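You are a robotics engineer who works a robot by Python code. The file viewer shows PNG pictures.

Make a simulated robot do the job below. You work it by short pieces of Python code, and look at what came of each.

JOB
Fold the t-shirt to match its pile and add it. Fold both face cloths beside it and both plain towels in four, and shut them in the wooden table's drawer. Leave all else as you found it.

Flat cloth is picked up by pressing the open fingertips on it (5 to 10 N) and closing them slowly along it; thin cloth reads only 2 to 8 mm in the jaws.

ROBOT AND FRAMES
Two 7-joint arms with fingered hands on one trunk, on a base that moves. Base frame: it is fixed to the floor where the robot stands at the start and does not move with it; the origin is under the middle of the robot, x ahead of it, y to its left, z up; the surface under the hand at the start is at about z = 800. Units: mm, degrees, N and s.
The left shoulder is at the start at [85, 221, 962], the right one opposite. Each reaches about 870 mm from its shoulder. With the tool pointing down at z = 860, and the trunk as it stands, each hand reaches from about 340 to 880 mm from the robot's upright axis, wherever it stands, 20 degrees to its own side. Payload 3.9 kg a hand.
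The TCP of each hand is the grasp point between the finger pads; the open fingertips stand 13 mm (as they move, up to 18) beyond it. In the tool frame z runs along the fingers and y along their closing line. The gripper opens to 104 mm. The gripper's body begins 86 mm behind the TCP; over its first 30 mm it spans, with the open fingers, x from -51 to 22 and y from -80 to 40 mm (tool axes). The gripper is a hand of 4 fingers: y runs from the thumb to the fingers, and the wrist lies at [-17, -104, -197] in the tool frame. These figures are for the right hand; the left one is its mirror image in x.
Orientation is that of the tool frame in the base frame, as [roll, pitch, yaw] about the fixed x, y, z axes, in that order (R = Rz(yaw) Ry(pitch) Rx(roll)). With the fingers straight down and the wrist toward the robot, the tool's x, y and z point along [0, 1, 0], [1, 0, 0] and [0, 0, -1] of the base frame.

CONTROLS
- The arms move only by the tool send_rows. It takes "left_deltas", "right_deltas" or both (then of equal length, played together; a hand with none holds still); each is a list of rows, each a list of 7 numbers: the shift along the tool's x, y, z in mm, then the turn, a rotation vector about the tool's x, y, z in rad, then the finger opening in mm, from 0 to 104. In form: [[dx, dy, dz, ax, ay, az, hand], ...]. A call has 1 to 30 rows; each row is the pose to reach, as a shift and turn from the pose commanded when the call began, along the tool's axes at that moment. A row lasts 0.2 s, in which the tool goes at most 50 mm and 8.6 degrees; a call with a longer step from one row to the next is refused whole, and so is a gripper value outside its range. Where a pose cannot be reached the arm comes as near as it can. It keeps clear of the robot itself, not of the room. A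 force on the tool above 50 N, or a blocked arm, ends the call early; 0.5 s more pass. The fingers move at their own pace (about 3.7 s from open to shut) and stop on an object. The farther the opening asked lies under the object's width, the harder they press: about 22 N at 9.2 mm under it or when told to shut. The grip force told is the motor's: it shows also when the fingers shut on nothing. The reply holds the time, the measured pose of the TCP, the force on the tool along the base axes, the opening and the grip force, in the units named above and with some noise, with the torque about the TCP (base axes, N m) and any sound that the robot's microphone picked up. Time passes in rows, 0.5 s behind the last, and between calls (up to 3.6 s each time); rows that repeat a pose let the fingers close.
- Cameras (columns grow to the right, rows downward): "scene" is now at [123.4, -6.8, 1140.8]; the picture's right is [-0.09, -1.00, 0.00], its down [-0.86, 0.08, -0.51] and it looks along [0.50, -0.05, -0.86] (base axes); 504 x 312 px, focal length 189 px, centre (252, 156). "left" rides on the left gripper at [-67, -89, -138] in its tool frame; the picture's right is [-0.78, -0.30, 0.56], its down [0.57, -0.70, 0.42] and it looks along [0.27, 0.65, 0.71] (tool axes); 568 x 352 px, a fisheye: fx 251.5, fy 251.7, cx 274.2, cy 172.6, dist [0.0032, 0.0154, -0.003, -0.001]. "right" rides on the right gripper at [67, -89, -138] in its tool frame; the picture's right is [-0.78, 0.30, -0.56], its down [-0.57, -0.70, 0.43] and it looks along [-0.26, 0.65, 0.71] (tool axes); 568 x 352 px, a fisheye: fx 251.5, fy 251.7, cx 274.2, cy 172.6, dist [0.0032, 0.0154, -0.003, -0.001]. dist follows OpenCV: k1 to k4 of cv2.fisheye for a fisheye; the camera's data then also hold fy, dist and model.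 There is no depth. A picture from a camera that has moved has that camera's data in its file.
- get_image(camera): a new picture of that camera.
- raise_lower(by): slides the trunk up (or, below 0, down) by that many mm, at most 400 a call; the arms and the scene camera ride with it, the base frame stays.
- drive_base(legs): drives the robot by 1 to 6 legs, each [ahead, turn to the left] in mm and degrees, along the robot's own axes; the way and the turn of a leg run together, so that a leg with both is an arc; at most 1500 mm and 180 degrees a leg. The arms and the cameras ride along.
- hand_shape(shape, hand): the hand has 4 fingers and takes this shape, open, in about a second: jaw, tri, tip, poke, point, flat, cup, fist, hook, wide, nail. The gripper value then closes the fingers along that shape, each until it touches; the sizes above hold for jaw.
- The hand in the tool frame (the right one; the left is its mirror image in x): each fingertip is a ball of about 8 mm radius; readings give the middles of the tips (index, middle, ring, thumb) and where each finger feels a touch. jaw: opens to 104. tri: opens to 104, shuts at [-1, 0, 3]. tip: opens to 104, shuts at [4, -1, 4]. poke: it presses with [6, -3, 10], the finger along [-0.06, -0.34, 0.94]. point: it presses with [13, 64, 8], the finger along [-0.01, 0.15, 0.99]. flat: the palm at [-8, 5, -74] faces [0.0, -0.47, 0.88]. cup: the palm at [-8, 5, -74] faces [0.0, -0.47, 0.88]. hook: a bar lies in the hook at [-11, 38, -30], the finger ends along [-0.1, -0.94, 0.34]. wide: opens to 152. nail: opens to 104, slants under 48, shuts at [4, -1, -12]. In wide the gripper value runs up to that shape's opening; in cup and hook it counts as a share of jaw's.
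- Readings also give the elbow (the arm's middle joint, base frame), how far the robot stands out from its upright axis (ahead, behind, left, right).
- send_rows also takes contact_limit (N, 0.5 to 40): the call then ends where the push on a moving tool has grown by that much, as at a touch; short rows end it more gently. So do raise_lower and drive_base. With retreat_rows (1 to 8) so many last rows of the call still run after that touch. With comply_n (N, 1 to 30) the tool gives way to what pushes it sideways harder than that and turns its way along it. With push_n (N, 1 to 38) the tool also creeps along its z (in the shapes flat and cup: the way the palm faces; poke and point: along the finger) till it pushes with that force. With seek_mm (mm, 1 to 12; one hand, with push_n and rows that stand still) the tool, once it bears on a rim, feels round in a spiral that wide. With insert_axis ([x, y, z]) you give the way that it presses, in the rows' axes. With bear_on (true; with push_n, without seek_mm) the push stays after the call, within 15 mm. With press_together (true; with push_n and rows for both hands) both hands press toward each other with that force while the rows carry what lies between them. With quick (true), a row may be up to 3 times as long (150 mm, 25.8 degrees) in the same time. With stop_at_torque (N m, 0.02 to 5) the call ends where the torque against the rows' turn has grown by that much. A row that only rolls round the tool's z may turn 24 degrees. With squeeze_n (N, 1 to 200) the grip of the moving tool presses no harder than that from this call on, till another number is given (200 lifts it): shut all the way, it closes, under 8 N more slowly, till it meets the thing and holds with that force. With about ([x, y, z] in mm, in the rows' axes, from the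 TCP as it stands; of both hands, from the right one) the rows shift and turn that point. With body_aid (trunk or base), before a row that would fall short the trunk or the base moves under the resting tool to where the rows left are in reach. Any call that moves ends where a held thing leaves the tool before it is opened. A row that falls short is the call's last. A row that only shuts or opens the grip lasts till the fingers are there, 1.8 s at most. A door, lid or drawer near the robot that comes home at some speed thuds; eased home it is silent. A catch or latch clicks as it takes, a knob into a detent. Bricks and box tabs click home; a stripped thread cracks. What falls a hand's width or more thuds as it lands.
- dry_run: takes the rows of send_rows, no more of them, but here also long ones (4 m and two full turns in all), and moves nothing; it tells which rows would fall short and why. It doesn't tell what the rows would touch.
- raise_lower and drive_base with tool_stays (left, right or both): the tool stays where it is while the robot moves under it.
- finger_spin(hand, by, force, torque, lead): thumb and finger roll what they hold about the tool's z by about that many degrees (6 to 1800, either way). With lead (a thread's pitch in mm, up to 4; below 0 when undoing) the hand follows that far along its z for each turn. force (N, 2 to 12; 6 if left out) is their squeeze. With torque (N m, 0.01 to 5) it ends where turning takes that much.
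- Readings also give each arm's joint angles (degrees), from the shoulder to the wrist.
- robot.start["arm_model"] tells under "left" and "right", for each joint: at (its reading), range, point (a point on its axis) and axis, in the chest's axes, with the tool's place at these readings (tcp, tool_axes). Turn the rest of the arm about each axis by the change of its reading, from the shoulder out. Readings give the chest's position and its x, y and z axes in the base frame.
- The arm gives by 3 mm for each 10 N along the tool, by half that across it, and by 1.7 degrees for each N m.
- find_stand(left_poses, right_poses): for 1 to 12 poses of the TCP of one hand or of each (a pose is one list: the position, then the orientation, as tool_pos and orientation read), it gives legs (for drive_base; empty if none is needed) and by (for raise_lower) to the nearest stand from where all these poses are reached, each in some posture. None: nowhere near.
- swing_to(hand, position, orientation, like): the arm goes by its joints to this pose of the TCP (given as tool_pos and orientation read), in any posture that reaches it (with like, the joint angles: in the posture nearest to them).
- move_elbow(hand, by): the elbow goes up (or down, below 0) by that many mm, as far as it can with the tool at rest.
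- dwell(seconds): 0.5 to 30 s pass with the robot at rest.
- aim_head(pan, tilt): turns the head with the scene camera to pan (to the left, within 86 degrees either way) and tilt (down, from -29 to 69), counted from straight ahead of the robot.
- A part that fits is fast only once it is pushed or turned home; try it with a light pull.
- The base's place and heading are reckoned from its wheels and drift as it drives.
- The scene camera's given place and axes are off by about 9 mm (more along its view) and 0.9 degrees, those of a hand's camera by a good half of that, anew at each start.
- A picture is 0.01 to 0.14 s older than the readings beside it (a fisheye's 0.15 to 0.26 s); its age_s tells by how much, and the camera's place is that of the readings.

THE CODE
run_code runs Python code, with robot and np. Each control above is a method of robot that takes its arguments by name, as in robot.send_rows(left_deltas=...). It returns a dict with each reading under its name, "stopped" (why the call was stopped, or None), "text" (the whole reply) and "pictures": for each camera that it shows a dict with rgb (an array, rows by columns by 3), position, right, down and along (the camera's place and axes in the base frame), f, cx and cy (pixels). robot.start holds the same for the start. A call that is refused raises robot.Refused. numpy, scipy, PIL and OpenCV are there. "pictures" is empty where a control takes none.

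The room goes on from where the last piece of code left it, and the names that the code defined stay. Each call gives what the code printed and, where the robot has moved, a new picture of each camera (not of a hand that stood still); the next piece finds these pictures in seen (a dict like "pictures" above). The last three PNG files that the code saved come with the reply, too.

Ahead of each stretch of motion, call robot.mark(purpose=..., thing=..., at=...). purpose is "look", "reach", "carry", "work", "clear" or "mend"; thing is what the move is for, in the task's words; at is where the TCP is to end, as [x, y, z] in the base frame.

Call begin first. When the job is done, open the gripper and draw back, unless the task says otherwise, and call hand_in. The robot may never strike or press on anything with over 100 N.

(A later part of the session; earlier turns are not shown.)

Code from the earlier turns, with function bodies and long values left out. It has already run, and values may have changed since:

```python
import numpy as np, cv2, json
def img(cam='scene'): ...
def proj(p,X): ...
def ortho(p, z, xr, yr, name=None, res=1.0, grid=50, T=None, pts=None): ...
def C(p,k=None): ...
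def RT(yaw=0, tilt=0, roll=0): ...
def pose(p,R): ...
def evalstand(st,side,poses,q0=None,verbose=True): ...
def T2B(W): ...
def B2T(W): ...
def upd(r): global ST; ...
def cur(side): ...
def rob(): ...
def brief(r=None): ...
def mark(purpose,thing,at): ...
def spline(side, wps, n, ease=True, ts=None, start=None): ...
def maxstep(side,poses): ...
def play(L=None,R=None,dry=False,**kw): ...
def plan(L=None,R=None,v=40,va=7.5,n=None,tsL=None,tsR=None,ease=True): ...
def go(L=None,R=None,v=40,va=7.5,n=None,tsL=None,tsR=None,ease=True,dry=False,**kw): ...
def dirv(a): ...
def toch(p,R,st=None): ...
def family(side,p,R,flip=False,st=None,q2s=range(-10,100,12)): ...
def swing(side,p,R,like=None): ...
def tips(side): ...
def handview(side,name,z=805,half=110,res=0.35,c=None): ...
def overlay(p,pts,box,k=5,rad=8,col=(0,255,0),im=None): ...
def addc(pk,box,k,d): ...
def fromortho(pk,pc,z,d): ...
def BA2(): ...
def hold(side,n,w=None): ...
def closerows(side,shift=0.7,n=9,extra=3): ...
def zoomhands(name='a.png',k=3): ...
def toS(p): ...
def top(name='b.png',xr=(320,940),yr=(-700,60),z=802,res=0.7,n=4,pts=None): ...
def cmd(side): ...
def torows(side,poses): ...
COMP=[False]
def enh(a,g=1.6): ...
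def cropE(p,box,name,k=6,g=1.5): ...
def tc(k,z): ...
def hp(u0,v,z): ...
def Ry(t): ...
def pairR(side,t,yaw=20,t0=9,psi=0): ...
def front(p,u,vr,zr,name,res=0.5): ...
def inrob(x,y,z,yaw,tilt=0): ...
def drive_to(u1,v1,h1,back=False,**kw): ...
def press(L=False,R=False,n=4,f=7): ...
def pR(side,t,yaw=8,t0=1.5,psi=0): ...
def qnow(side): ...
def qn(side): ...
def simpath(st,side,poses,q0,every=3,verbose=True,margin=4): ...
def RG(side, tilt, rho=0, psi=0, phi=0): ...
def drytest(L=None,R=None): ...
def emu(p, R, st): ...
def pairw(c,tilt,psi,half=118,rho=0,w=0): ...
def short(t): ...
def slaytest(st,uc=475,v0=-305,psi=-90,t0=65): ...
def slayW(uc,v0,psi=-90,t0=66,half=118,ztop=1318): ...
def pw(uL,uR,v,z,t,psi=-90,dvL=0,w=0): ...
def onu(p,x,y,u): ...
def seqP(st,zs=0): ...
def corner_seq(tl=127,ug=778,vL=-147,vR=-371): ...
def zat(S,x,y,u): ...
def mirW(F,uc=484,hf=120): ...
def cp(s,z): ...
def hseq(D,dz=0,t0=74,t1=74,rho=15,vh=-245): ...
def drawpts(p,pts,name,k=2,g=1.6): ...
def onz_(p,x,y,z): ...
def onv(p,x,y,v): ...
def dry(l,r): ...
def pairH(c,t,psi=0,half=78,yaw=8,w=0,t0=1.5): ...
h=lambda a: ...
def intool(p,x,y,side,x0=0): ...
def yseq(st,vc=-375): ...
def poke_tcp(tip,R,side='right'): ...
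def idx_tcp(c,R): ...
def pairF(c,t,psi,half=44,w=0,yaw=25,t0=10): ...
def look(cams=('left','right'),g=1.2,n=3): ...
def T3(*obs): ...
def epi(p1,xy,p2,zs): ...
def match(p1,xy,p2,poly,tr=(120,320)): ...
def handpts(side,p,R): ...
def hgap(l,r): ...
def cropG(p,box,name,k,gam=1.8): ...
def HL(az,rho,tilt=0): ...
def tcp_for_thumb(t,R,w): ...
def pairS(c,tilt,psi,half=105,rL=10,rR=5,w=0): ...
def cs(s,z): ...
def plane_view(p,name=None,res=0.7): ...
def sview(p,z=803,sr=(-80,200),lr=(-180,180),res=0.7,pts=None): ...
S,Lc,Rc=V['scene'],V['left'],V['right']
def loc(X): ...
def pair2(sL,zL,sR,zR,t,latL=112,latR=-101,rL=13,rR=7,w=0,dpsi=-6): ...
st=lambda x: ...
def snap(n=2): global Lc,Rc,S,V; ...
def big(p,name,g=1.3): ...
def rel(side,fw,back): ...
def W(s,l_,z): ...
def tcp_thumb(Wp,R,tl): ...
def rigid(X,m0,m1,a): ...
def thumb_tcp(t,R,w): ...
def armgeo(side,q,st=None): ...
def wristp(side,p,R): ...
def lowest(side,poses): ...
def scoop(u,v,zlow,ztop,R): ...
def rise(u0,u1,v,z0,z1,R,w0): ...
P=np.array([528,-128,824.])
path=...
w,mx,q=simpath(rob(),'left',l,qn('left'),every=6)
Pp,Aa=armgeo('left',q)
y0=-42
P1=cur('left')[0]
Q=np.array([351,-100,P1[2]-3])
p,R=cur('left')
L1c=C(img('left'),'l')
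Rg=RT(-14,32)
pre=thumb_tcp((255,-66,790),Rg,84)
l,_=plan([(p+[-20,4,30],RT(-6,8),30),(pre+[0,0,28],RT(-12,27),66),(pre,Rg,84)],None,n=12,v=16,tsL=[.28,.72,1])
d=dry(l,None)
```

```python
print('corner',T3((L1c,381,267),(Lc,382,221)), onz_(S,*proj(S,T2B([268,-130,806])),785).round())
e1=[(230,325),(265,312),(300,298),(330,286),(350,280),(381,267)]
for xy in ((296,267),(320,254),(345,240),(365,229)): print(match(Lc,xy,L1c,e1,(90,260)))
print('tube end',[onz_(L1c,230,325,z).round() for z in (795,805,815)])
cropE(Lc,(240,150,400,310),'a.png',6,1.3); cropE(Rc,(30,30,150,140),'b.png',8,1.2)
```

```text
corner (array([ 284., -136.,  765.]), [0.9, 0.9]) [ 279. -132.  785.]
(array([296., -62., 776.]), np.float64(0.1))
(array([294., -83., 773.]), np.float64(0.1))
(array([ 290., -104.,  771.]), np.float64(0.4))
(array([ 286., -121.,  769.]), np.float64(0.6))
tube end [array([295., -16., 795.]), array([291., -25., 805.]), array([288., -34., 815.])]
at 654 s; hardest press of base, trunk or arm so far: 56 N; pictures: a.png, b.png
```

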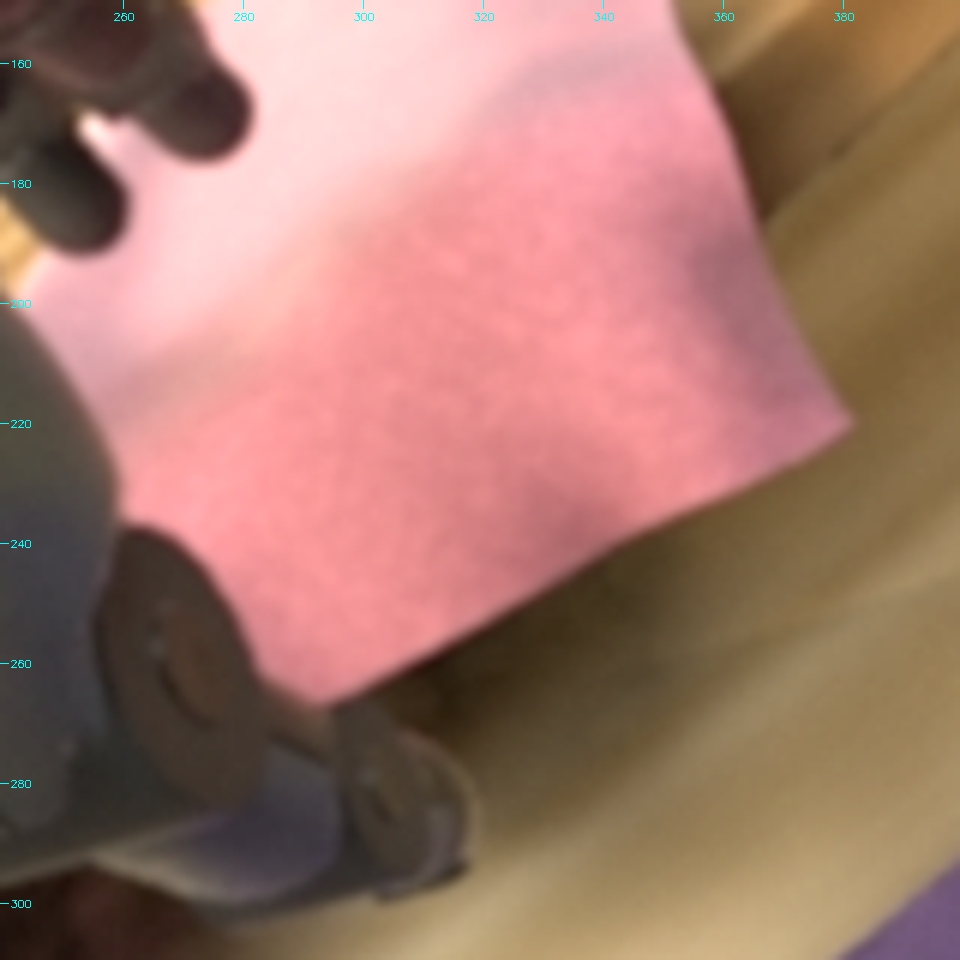

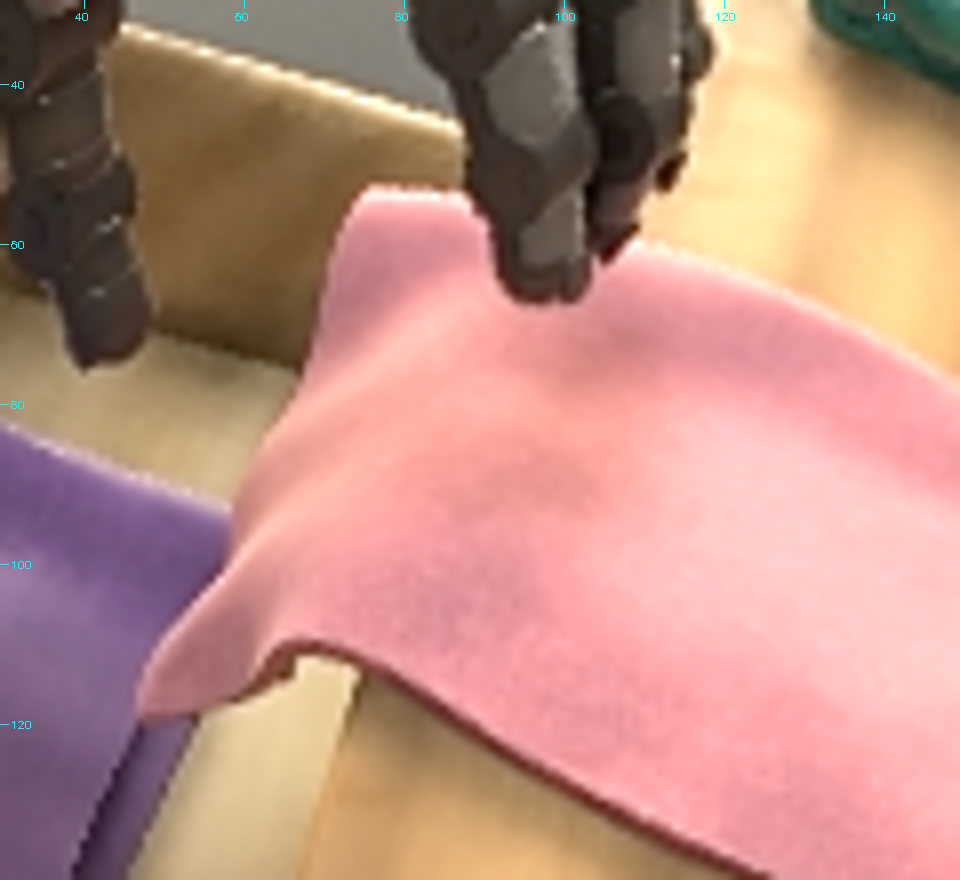

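```python
Rg=RT(-12,36)
L=[(thumb_tcp((278,-69,764),Rg,100),Rg,100),(thumb_tcp((298,-73,759),Rg,104),Rg,104)]
l,_=plan(L,None,n=7,v=12,va=4)
l+=rise(298,302,-73,759,807,Rg,101)
d=dry(l,None); print(len(l),d,lowest('left',l))
if d.startswith('every'):
    mark('reach','face cloths',l[-1][0]); play(l,None); brief(); snap(2); big(Lc,'a.png'); cropE(Rc,(10,10,170,170),'b.png',6,1.2)
```

```text
27 every row is in reach 788
t 659.7 stopped None rob [-155.6 -101.5   10.6 1201.5]
  l [306.7 -74.1 814.4] z [0.57, -0.12, -0.81] yaw -11.9 F [-0.3, 0.3, 0.3] w 0.0 g 22.6 q [62, 36, -117, 107, -34, -74, 127] elb [ 111.  277. 1096.]
  r [ 470.9 -335.4  905.8] z [0.17, 0.26, -0.95] yaw 55.1 F [1.3, -0.7, -0.3] w 34.8 g 0.0 q [8, 72, -13, 102, 106, -42, -43] elb [  56. -567. 1111.]
   | left_mean force: [-0.39, 0.3, 0.17]
   | right_mean force: [1.35, -0.65, -0.15]
   | left joints allow a turn about the tool's z of: [120.0, -120.0]
   | hardest press of base, trunk or arm so far: 56 N
   | stops so far: 1
at 660 s; hardest press of base, trunk or arm so far: 56 N; pictures: scene, left, a.png, b.png
```

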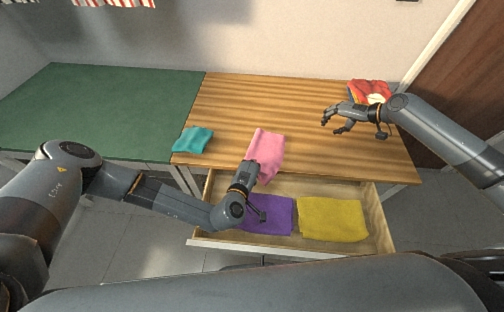

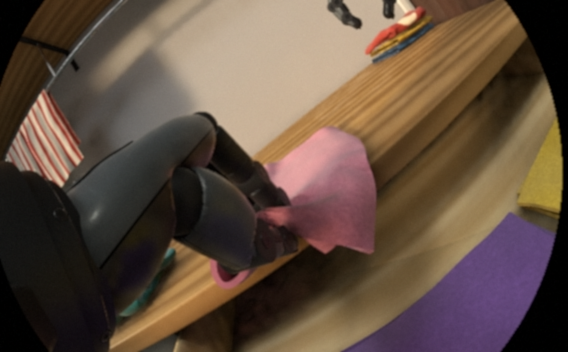

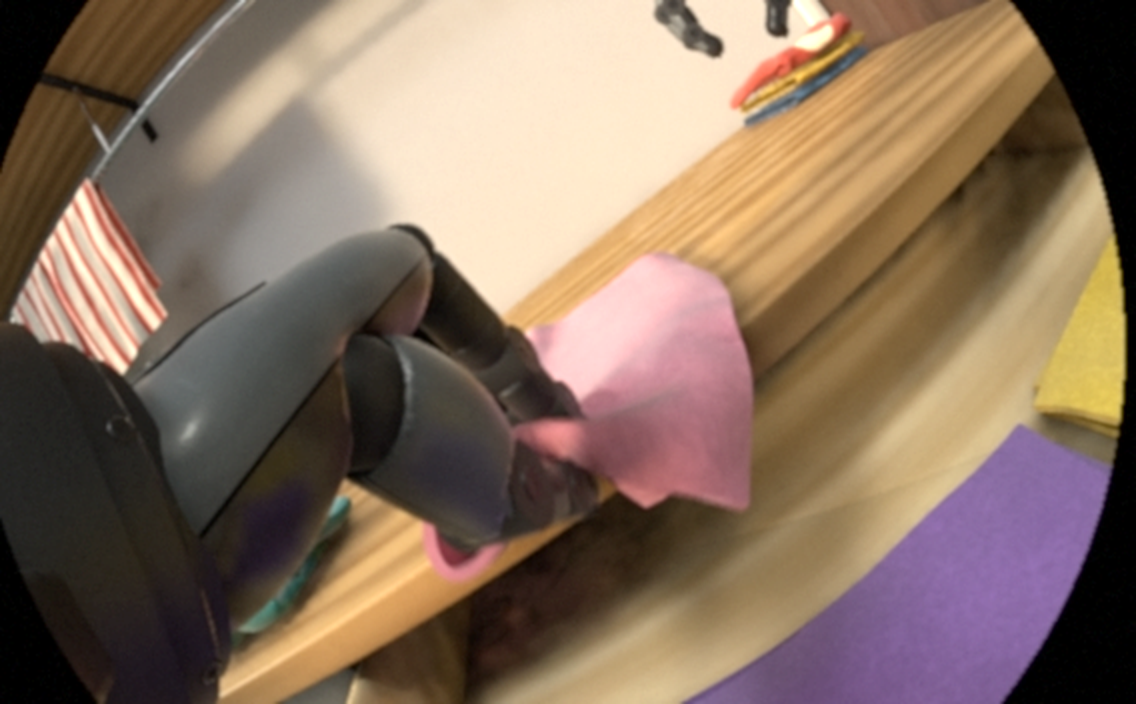

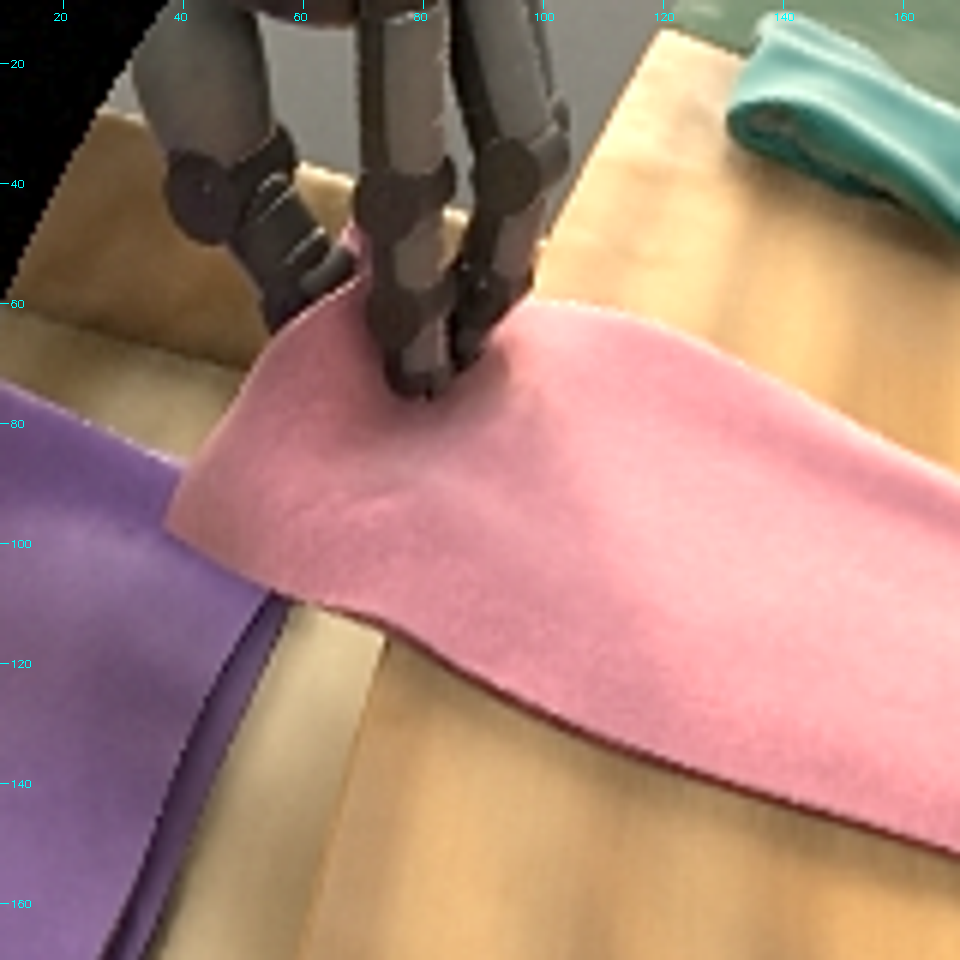

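```python
l,_=plan([((350,-85,880),RT(-14,28),0),((410,-100,985),RT(-22,15),0),((400,-90,1062),RT(-38,8),0)],None,v=22,va=5)
d=dry(l,None); print(len(l),d)
mark('carry','face cloths',l[-1][0]); play(l,None); brief()
```

```text
19 every row is in reach
t 664.6 stopped None rob [-155.6 -101.5   10.6 1202.6]
  l [ 400.9  -90.7 1062.4] z [0.11, -0.09, -0.99] yaw -38.0 F [-0.1, 0.2, -0.6] w 0.0 g 22.1 q [117, 50, -112, 115, 64, -24, 65] elb [ 104.  260. 1373.]
  r [ 471.  -335.3  905.8] z [0.17, 0.26, -0.95] yaw 55.1 F [1.3, -0.8, 0.0] w 34.8 g 0.1 q [8, 72, -14, 102, 106, -42, -43] elb [  56. -567. 1111.]
   | left joints allow a turn about the tool's z of: [10.0, -150.0]
   | hardest press of base, trunk or arm so far: 56 N
   | stops so far: 1
at 665 s; hardest press of base, trunk or arm so far: 56 N; pictures: scene, left
```

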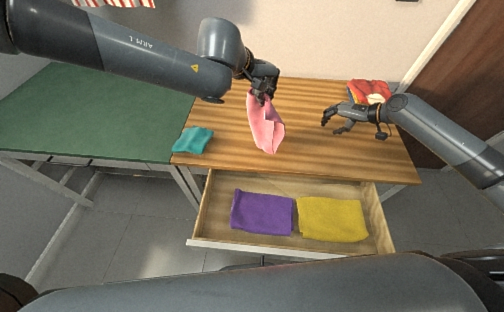

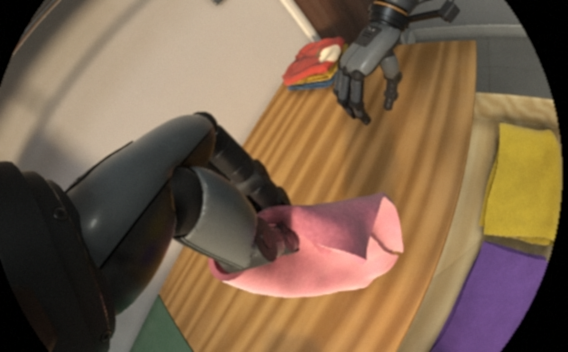

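```python
snap(1); big(Lc,'a.png'); big(Rc,'b.png'); cropE(S,(170,40,330,190),'c.png',6,1.1)
```

```text
at 667 s; hardest press of base, trunk or arm so far: 56 N; pictures: a.png, b.png, c.png
```

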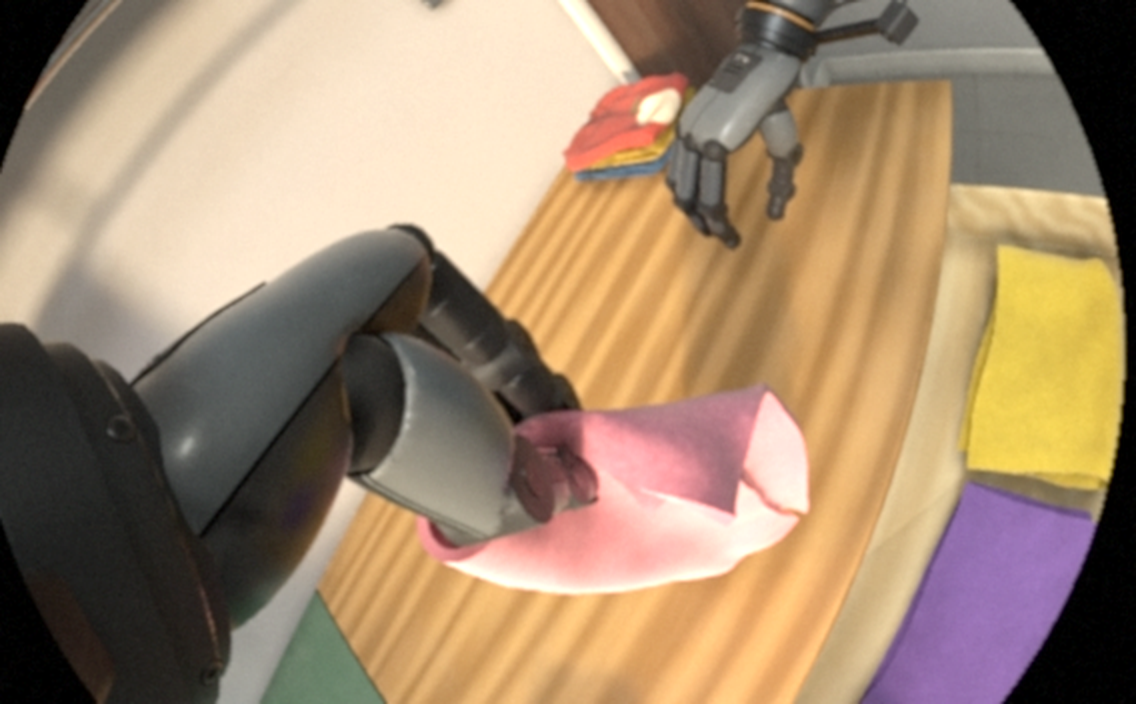

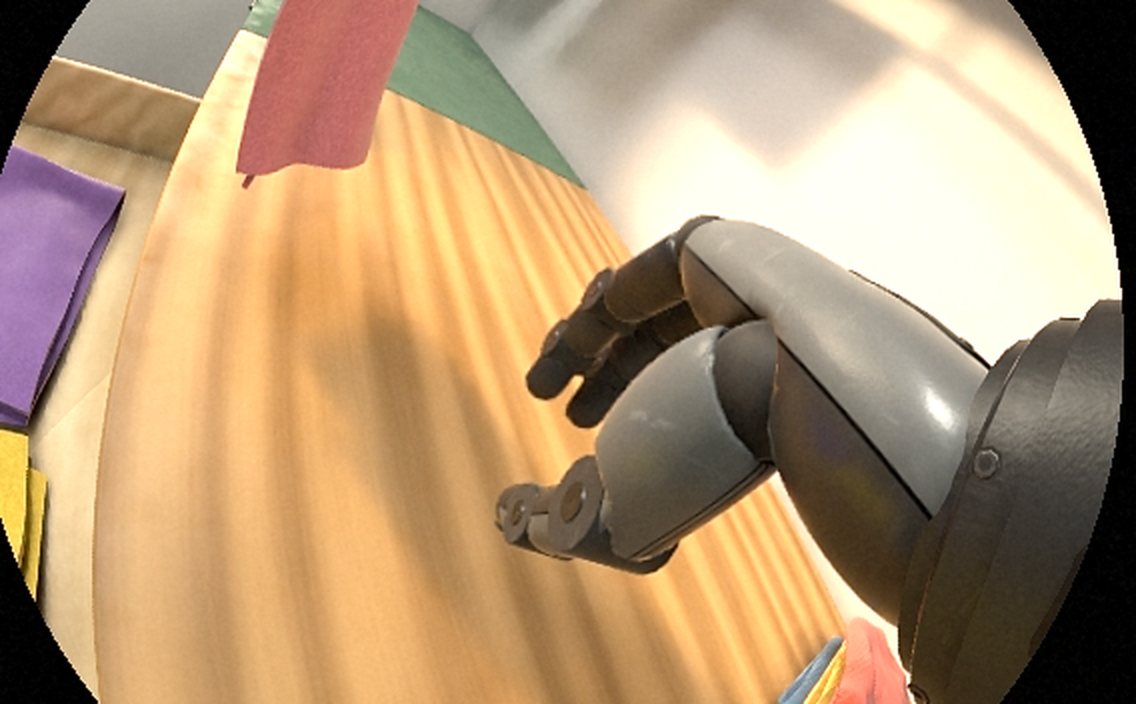

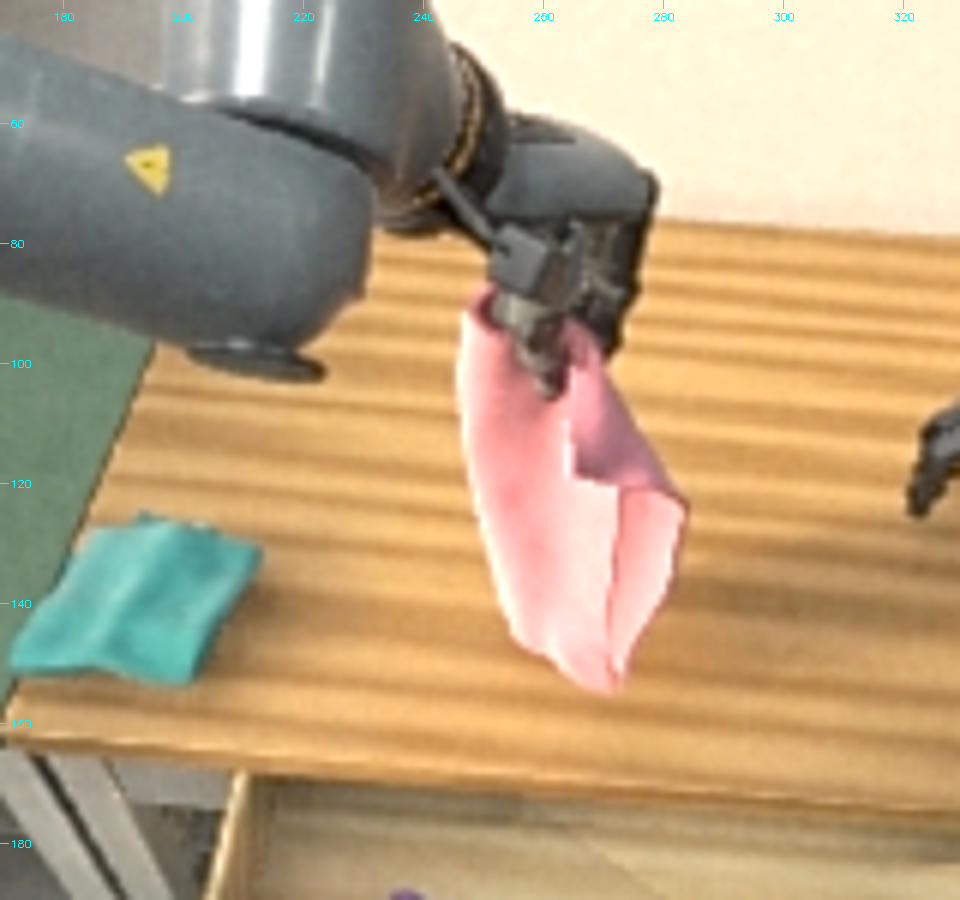

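```python
snap(4)
p,R=cur('left')
def tl_(X): return ((np.array(X,float)-p)@R).round()
for nm,ob in (('A',((Lc,366,259),(S,265.3,119))),('B',((Lc,330,252),(S,263.5,110))),('hinge',((Lc,383,194),(S,283.5,124))),('botC',((Rc,119,87),(Lc,403,256))),('botD',((Rc,123,94),(Lc,399,258))),('tube top',((Lc,215,272),(S,247.5,91))),('tube bot',((Rc,182,82),(S,256,146)))):
    X,e=T3(*ob); print(nm,X,tl_(X),e)
cropG(Lc,(195,170,420,310),'a.png',5,2.0)
```

```text
A [ 337.  -94. 1045.] [-42. -50.  11.] [1.5, 1.5]
B [ 350.  -87. 1064.] [-28. -42.  -7.] [1.1, 1.1]
hinge [ 359. -150. 1009.] [-72.  -4.  53.] [0.0, 0.0]
botC [ 372. -136.  845.] [-53. -25. 216.] [3.4, 3.4]
botD [ 379. -134.  835.] [-47. -22. 227.] [3.9, 3.9]
tube top [ 414.  -39. 1075.] [ 49. -20. -16.] [1.1, 1.1]
tube bot [445. -69. 829.] [ 45. -11. 234.] [26.6, 26.6]
at 667 s; hardest press of base, trunk or arm so far: 56 N; pictures: a.png
```

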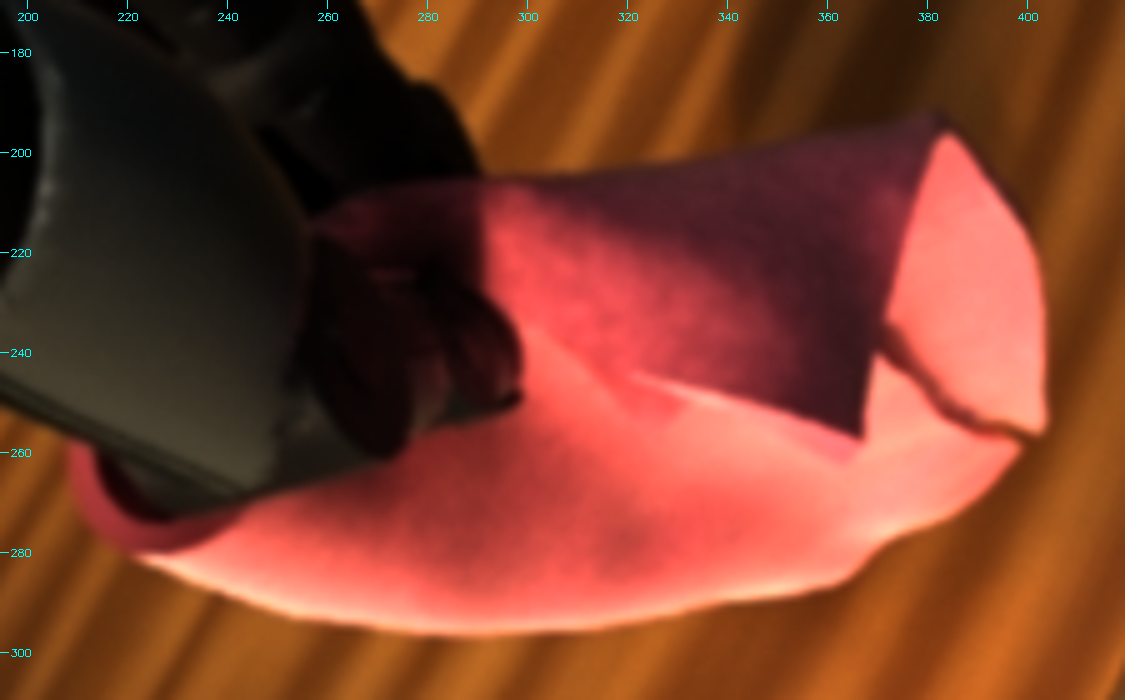

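```python
U=207
path=[((305,-165,1060),RT(-72,6),0),((U+8,-208,1000),RT(-90,4),0),((U,-205,955),RT(-90,4),0),((U,-180,930),RT(-90,8),0),((U,-135,896),RT(-90,14),0)]
l,_=plan(path,None,v=18,va=5)
d=dry(l,None); print(len(l),d)
if d.startswith('every'):
    mark('work','face cloths',l[-1][0]); play(l,None); brief(); snap(3); big(Lc,'a.png'); big(Rc,'b.png'); cropE(S,(200,130,340,260),'c.png',7,1.1)
```

```text
37 every row is in reach
t 675.3 stopped None rob [-155.6 -101.5   10.6 1201.8]
  l [ 207.2 -134.8  895.5] z [0.01, -0.24, -0.97] yaw -90.3 F [-0.3, -0.1, -0.5] w 0.0 g 21.9 q [96, 46, -117, 127, 65, 0, 11] elb [ 133.  280. 1274.]
  r [ 470.8 -335.   906. ] z [0.17, 0.26, -0.95] yaw 55.1 F [1.4, -0.7, -0.1] w 34.8 g 0.2 q [8, 72, -13, 102, 106, -42, -43] elb [  56. -567. 1111.]
   | left joints allow a turn about the tool's z of: [70.0, 0.0]
   | hardest press of base, trunk or arm so far: 56 N
   | stops so far: 1
at 676 s; hardest press of base, trunk or arm so far: 56 N; pictures: scene, left, a.png, b.png, c.png
```

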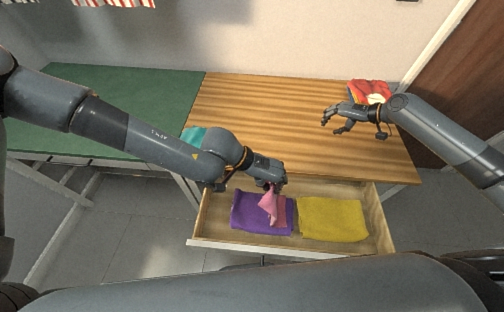

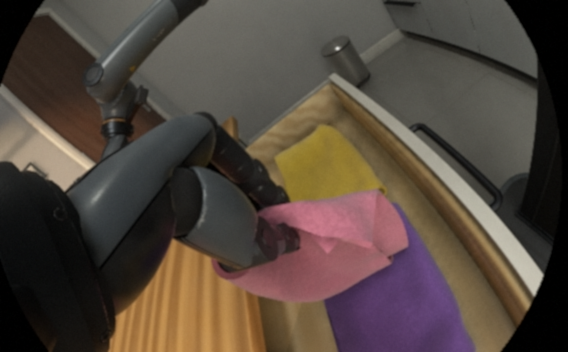

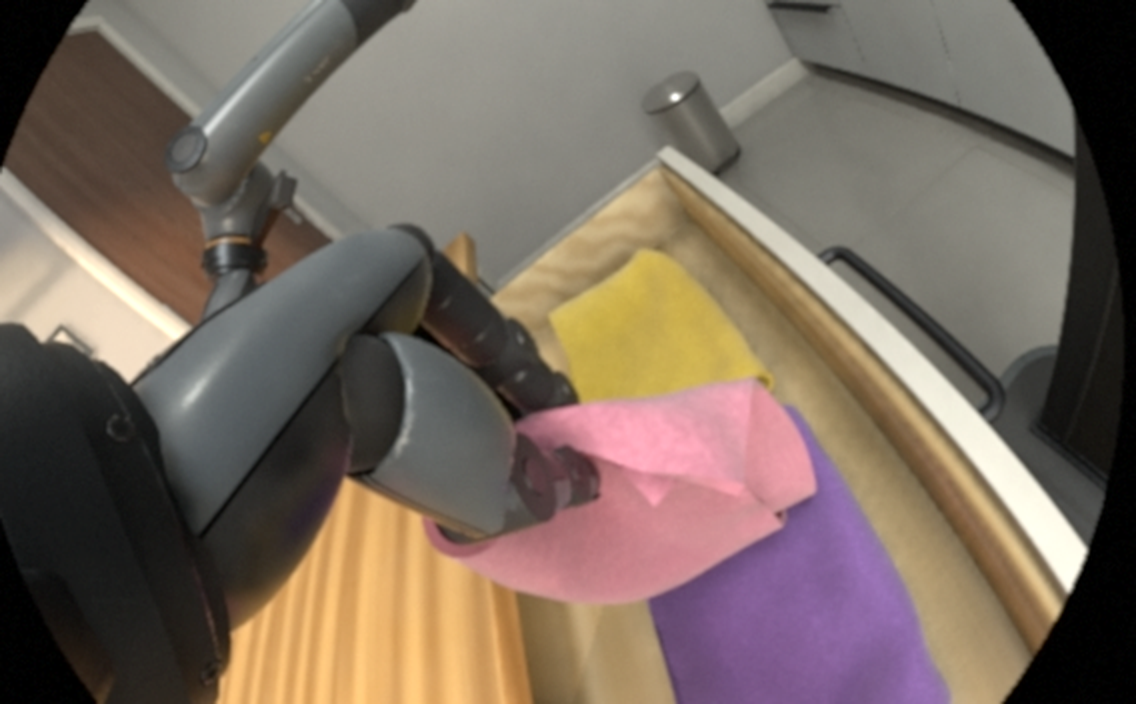

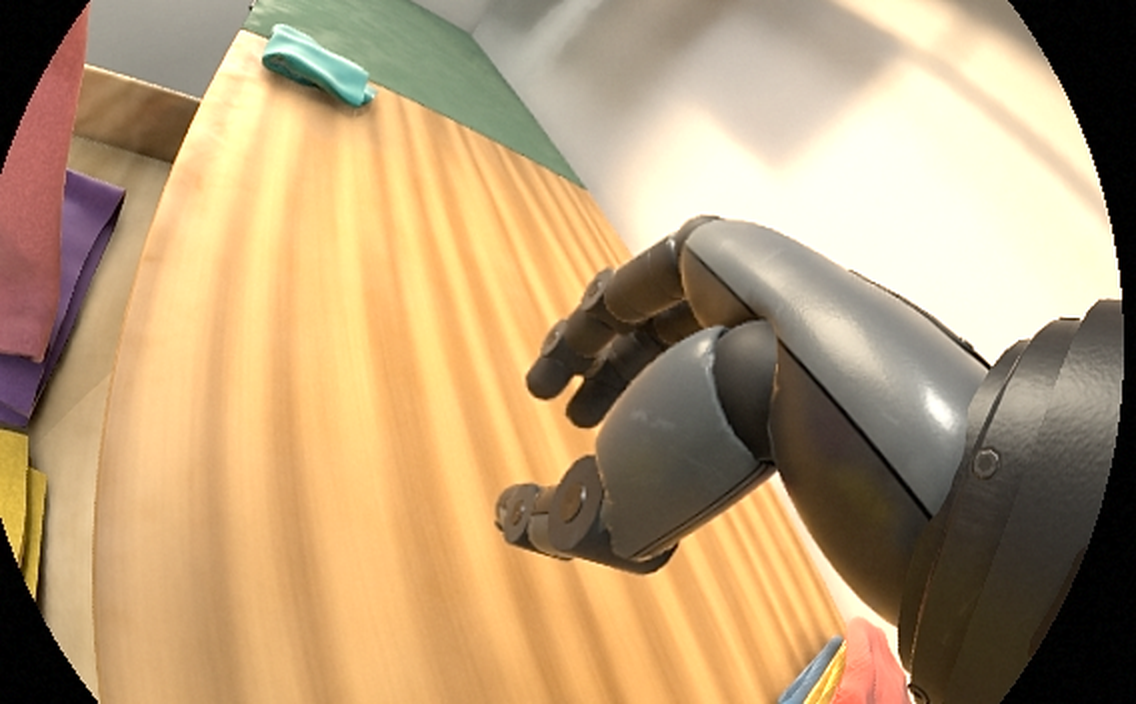

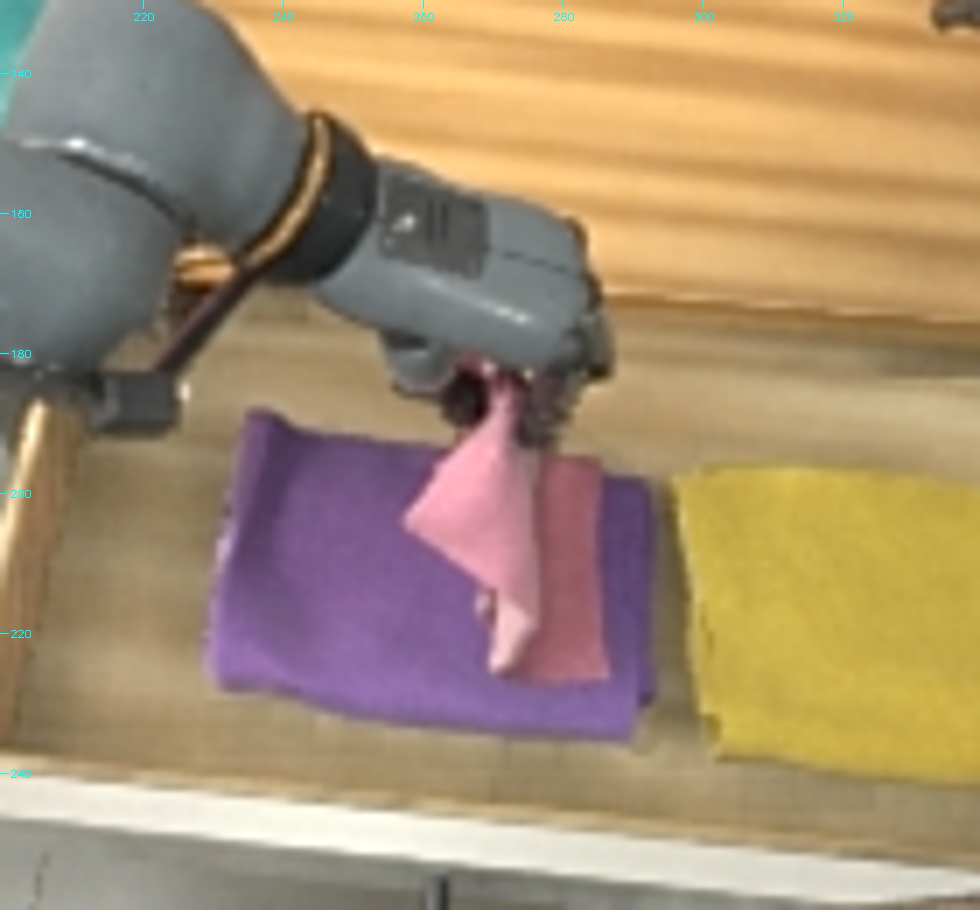

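```python
snap(4)
big(S,'s.png',1.0) if False else None
```

```text
at 676 s; hardest press of base, trunk or arm so far: 56 N; pictures: none, as the robot has not moved
```

```python
big(S,'a.png',1.1); big(Lc,'b.png',1.2); big(Rc,'c.png',1.2)
print(cur('left'),tips('left'))
for xy in [(285,195),(286,226),(286,210)]:
    print(xy,[onz_(S,*xy,z).round() for z in (710,725)])
```

```text
(array([ 207.2, -134.8,  895.5]), array([[ 1. , -0. ,  0. ],
       [-0. , -1. , -0.2],
       [ 0. ,  0.2, -1. ]])) [[ 200.  -140.5  892. ]
 [ 218.5 -140.7  891.8]
 [ 236.2 -136.3  894.9]
 [ 205.9 -123.1  888.6]]
(285, 195) [array([ 271., -199.,  710.]), array([ 264., -196.,  725.])]
(286, 226) [array([ 153., -201.,  710.]), array([ 149., -198.,  725.])]
(286, 210) [array([ 211., -202.,  710.]), array([ 206., -199.,  725.])]
at 676 s; hardest press of base, trunk or arm so far: 56 N; pictures: a.png, b.png, c.png
```

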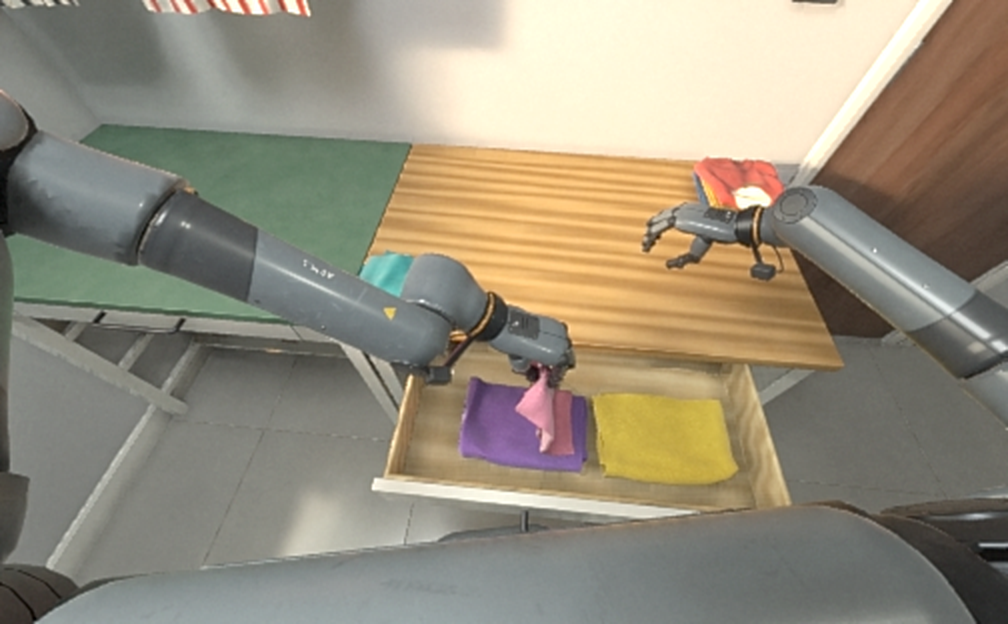

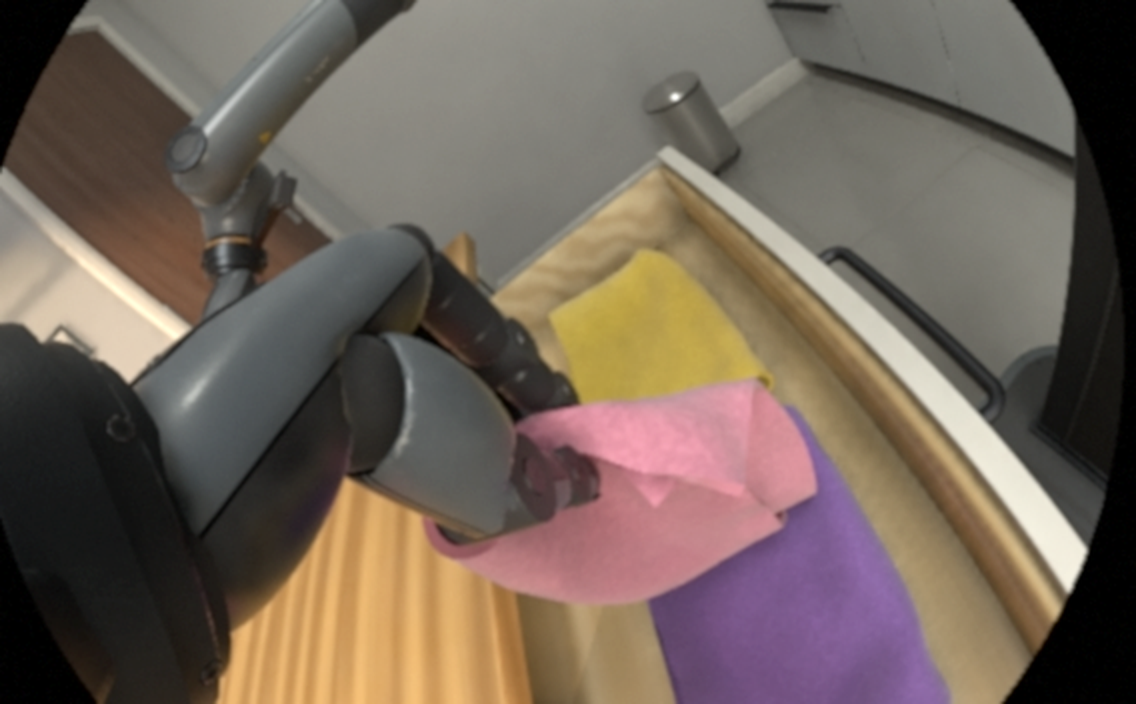

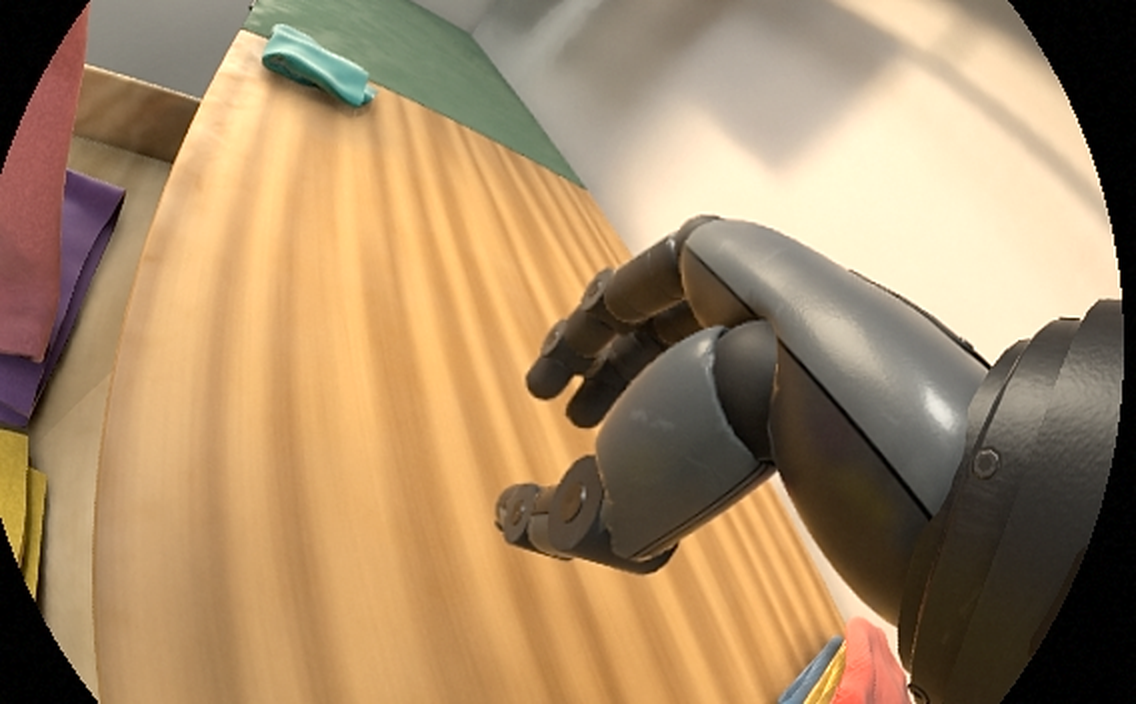

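```python
mark('work','face cloths',(207,-142,772))
l1=spline('left',[((207,-80,832),RT(-90,14),0)],7,True)
l2=spline('left',[((207,-142,772),RT(-90,-12),0)],8,True,start=l1[-1])
l=l1+l2
print(maxstep('left',l),lowest('left',l),dry(l,None))
play(l,None); brief()
snap(3); cropE(S,(220,170,320,250),'a.png',9,1.1); big(Lc,'b.png',1.2); big(Rc,'c.png',1.2)
```

```text
(np.float64(15.656654037281553), np.float64(4.198686541410394)) 879 every row is in reach
t 679.3 stopped None rob [-155.6 -101.5   10.6 1201.8]
  l [ 206.9 -143.5  772.3] z [-0.0, 0.21, -0.98] yaw -90.0 F [-0.4, 0.0, -0.6] w 0.0 g 21.9 q [88, 24, -115, 110, 64, -26, 16] elb [ 175.  191. 1204.]
  r [ 471.1 -335.5  905.8] z [0.17, 0.26, -0.95] yaw 55.1 F [1.7, -0.7, -0.1] w 34.8 g 0.0 q [8, 72, -13, 102, 106, -42, -43] elb [  56. -567. 1111.]
   | left joints allow a turn about the tool's z of: [0.0, -120.0]
   | hardest press of base, trunk or arm so far: 56 N
   | stops so far: 1
at 681 s; hardest press of base, trunk or arm so far: 56 N; pictures: scene, left, a.png, b.png, c.png
```

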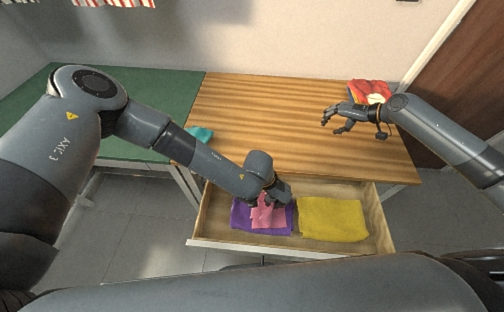

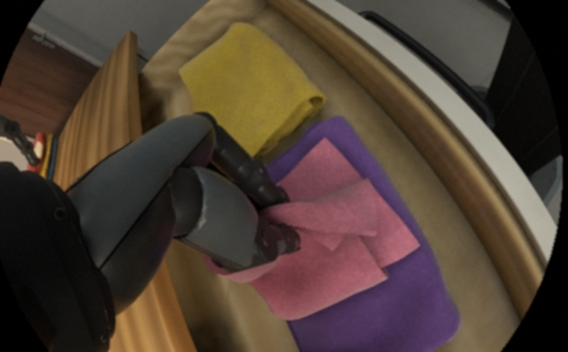

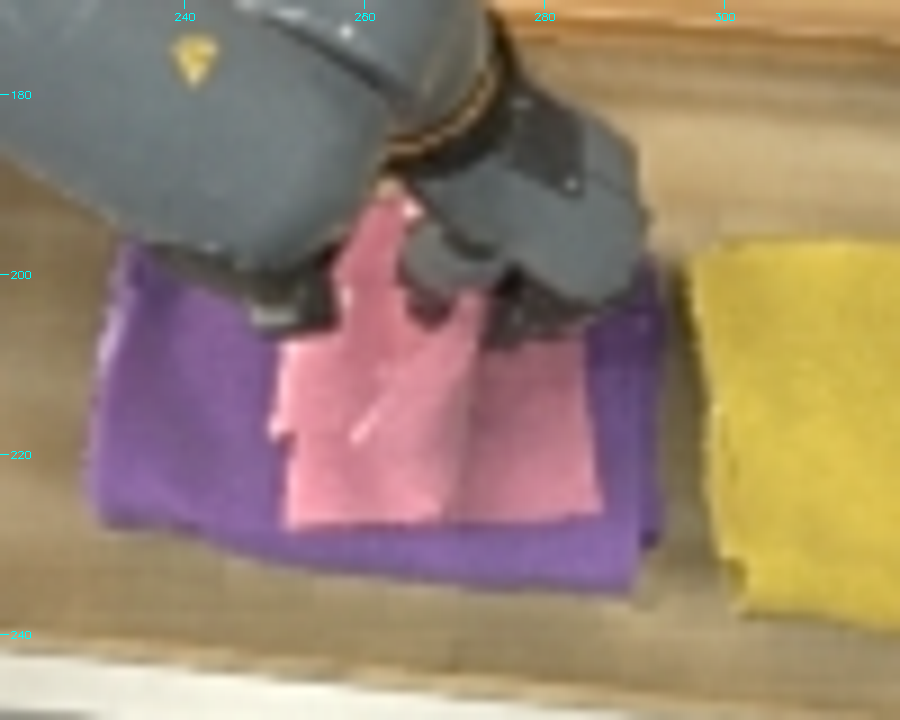

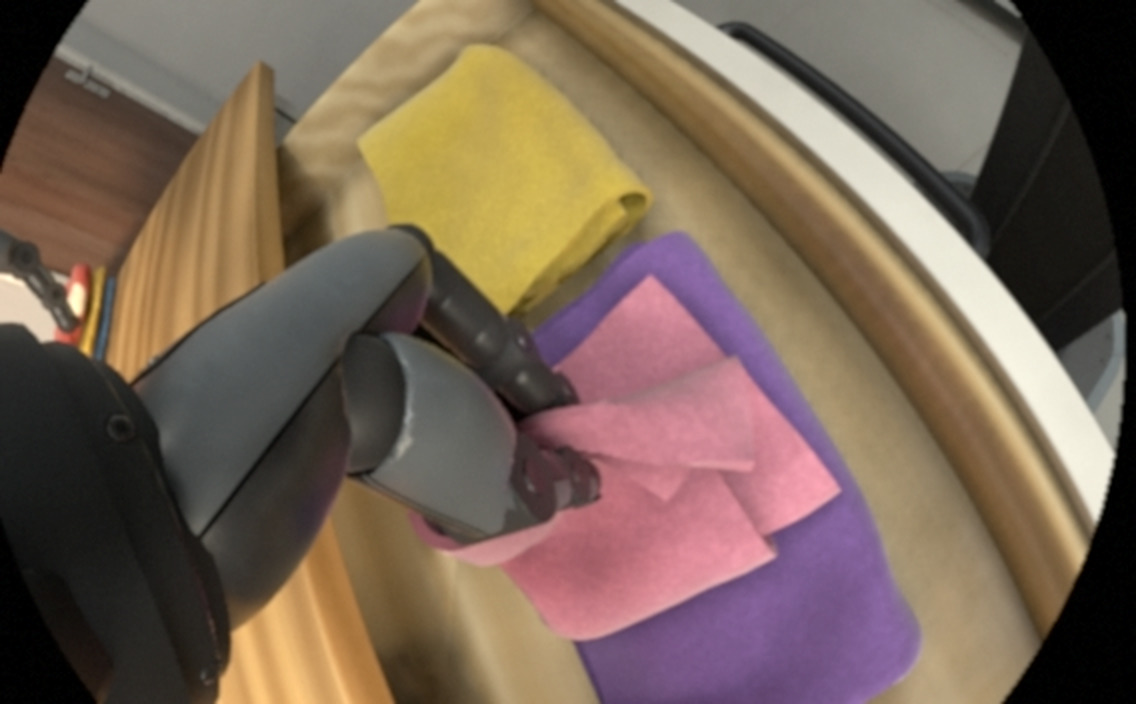

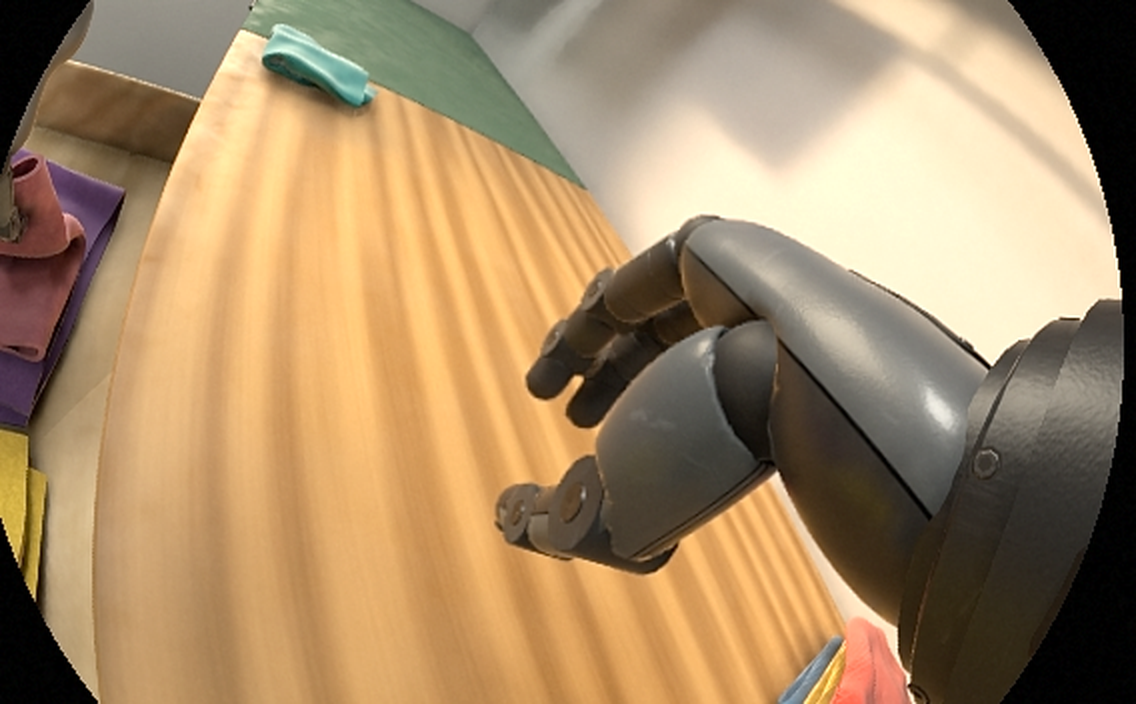

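```python
for t in (-25,-35,-45,-55):
    for yaw in (-90,-78):
        l=spline('left',[((205,-172,752),RT(yaw,t),0)],8,True)
        print(t,yaw,dry(l,None),lowest('left',l))
print([ (j['range']) for j in robot.start['arm_model']['left']['joints']] if 'joints' in robot.start['arm_model']['left'] else robot.start['arm_model']['left'].keys())
print('corner A',T3((Lc,376,233),(S,262,221)))
print('ridge',T3((Lc,368,179),(S,269,226)))
print('low end corner',T3((Lc,326,138),(S,286.3,226.5)))
print('low fold corner',T3((Lc,420,245),(S,251.5,228)))
print('notch',T3((Lc,388,277),(S,249.8,218)))
print('corner B',T3((Lc,333,249),(S,259,218.5)))
```

```text
-25 -90 every row is in reach 867
-25 -78 every row is in reach 867
-35 -90 every row is in reach 866
-35 -78 every row is in reach 866
-45 -90 every row is in reach 858
-45 -78 every row is in reach 858
-55 -90 every row is in reach 843
-55 -78 every row is in reach 843
dict_keys(['at', 'range', 'point', 'axis', 'slides', 'tcp', 'tool_axes'])
corner A (array([ 156., -110.,  727.]), [4.3, 4.3])
ridge (array([ 138., -138.,  748.]), [0.9, 0.9])
low end corner (array([ 147., -199.,  726.]), [0.1, 0.1])
low fold corner (array([131., -79., 724.]), [0.0, 0.0])
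notch (array([165., -70., 725.]), [0.7, 0.7])
corner B (array([ 183., -109.,  710.]), [13.3, 13.3])
at 685 s; hardest press of base, trunk or arm so far: 56 N; pictures: scene
```

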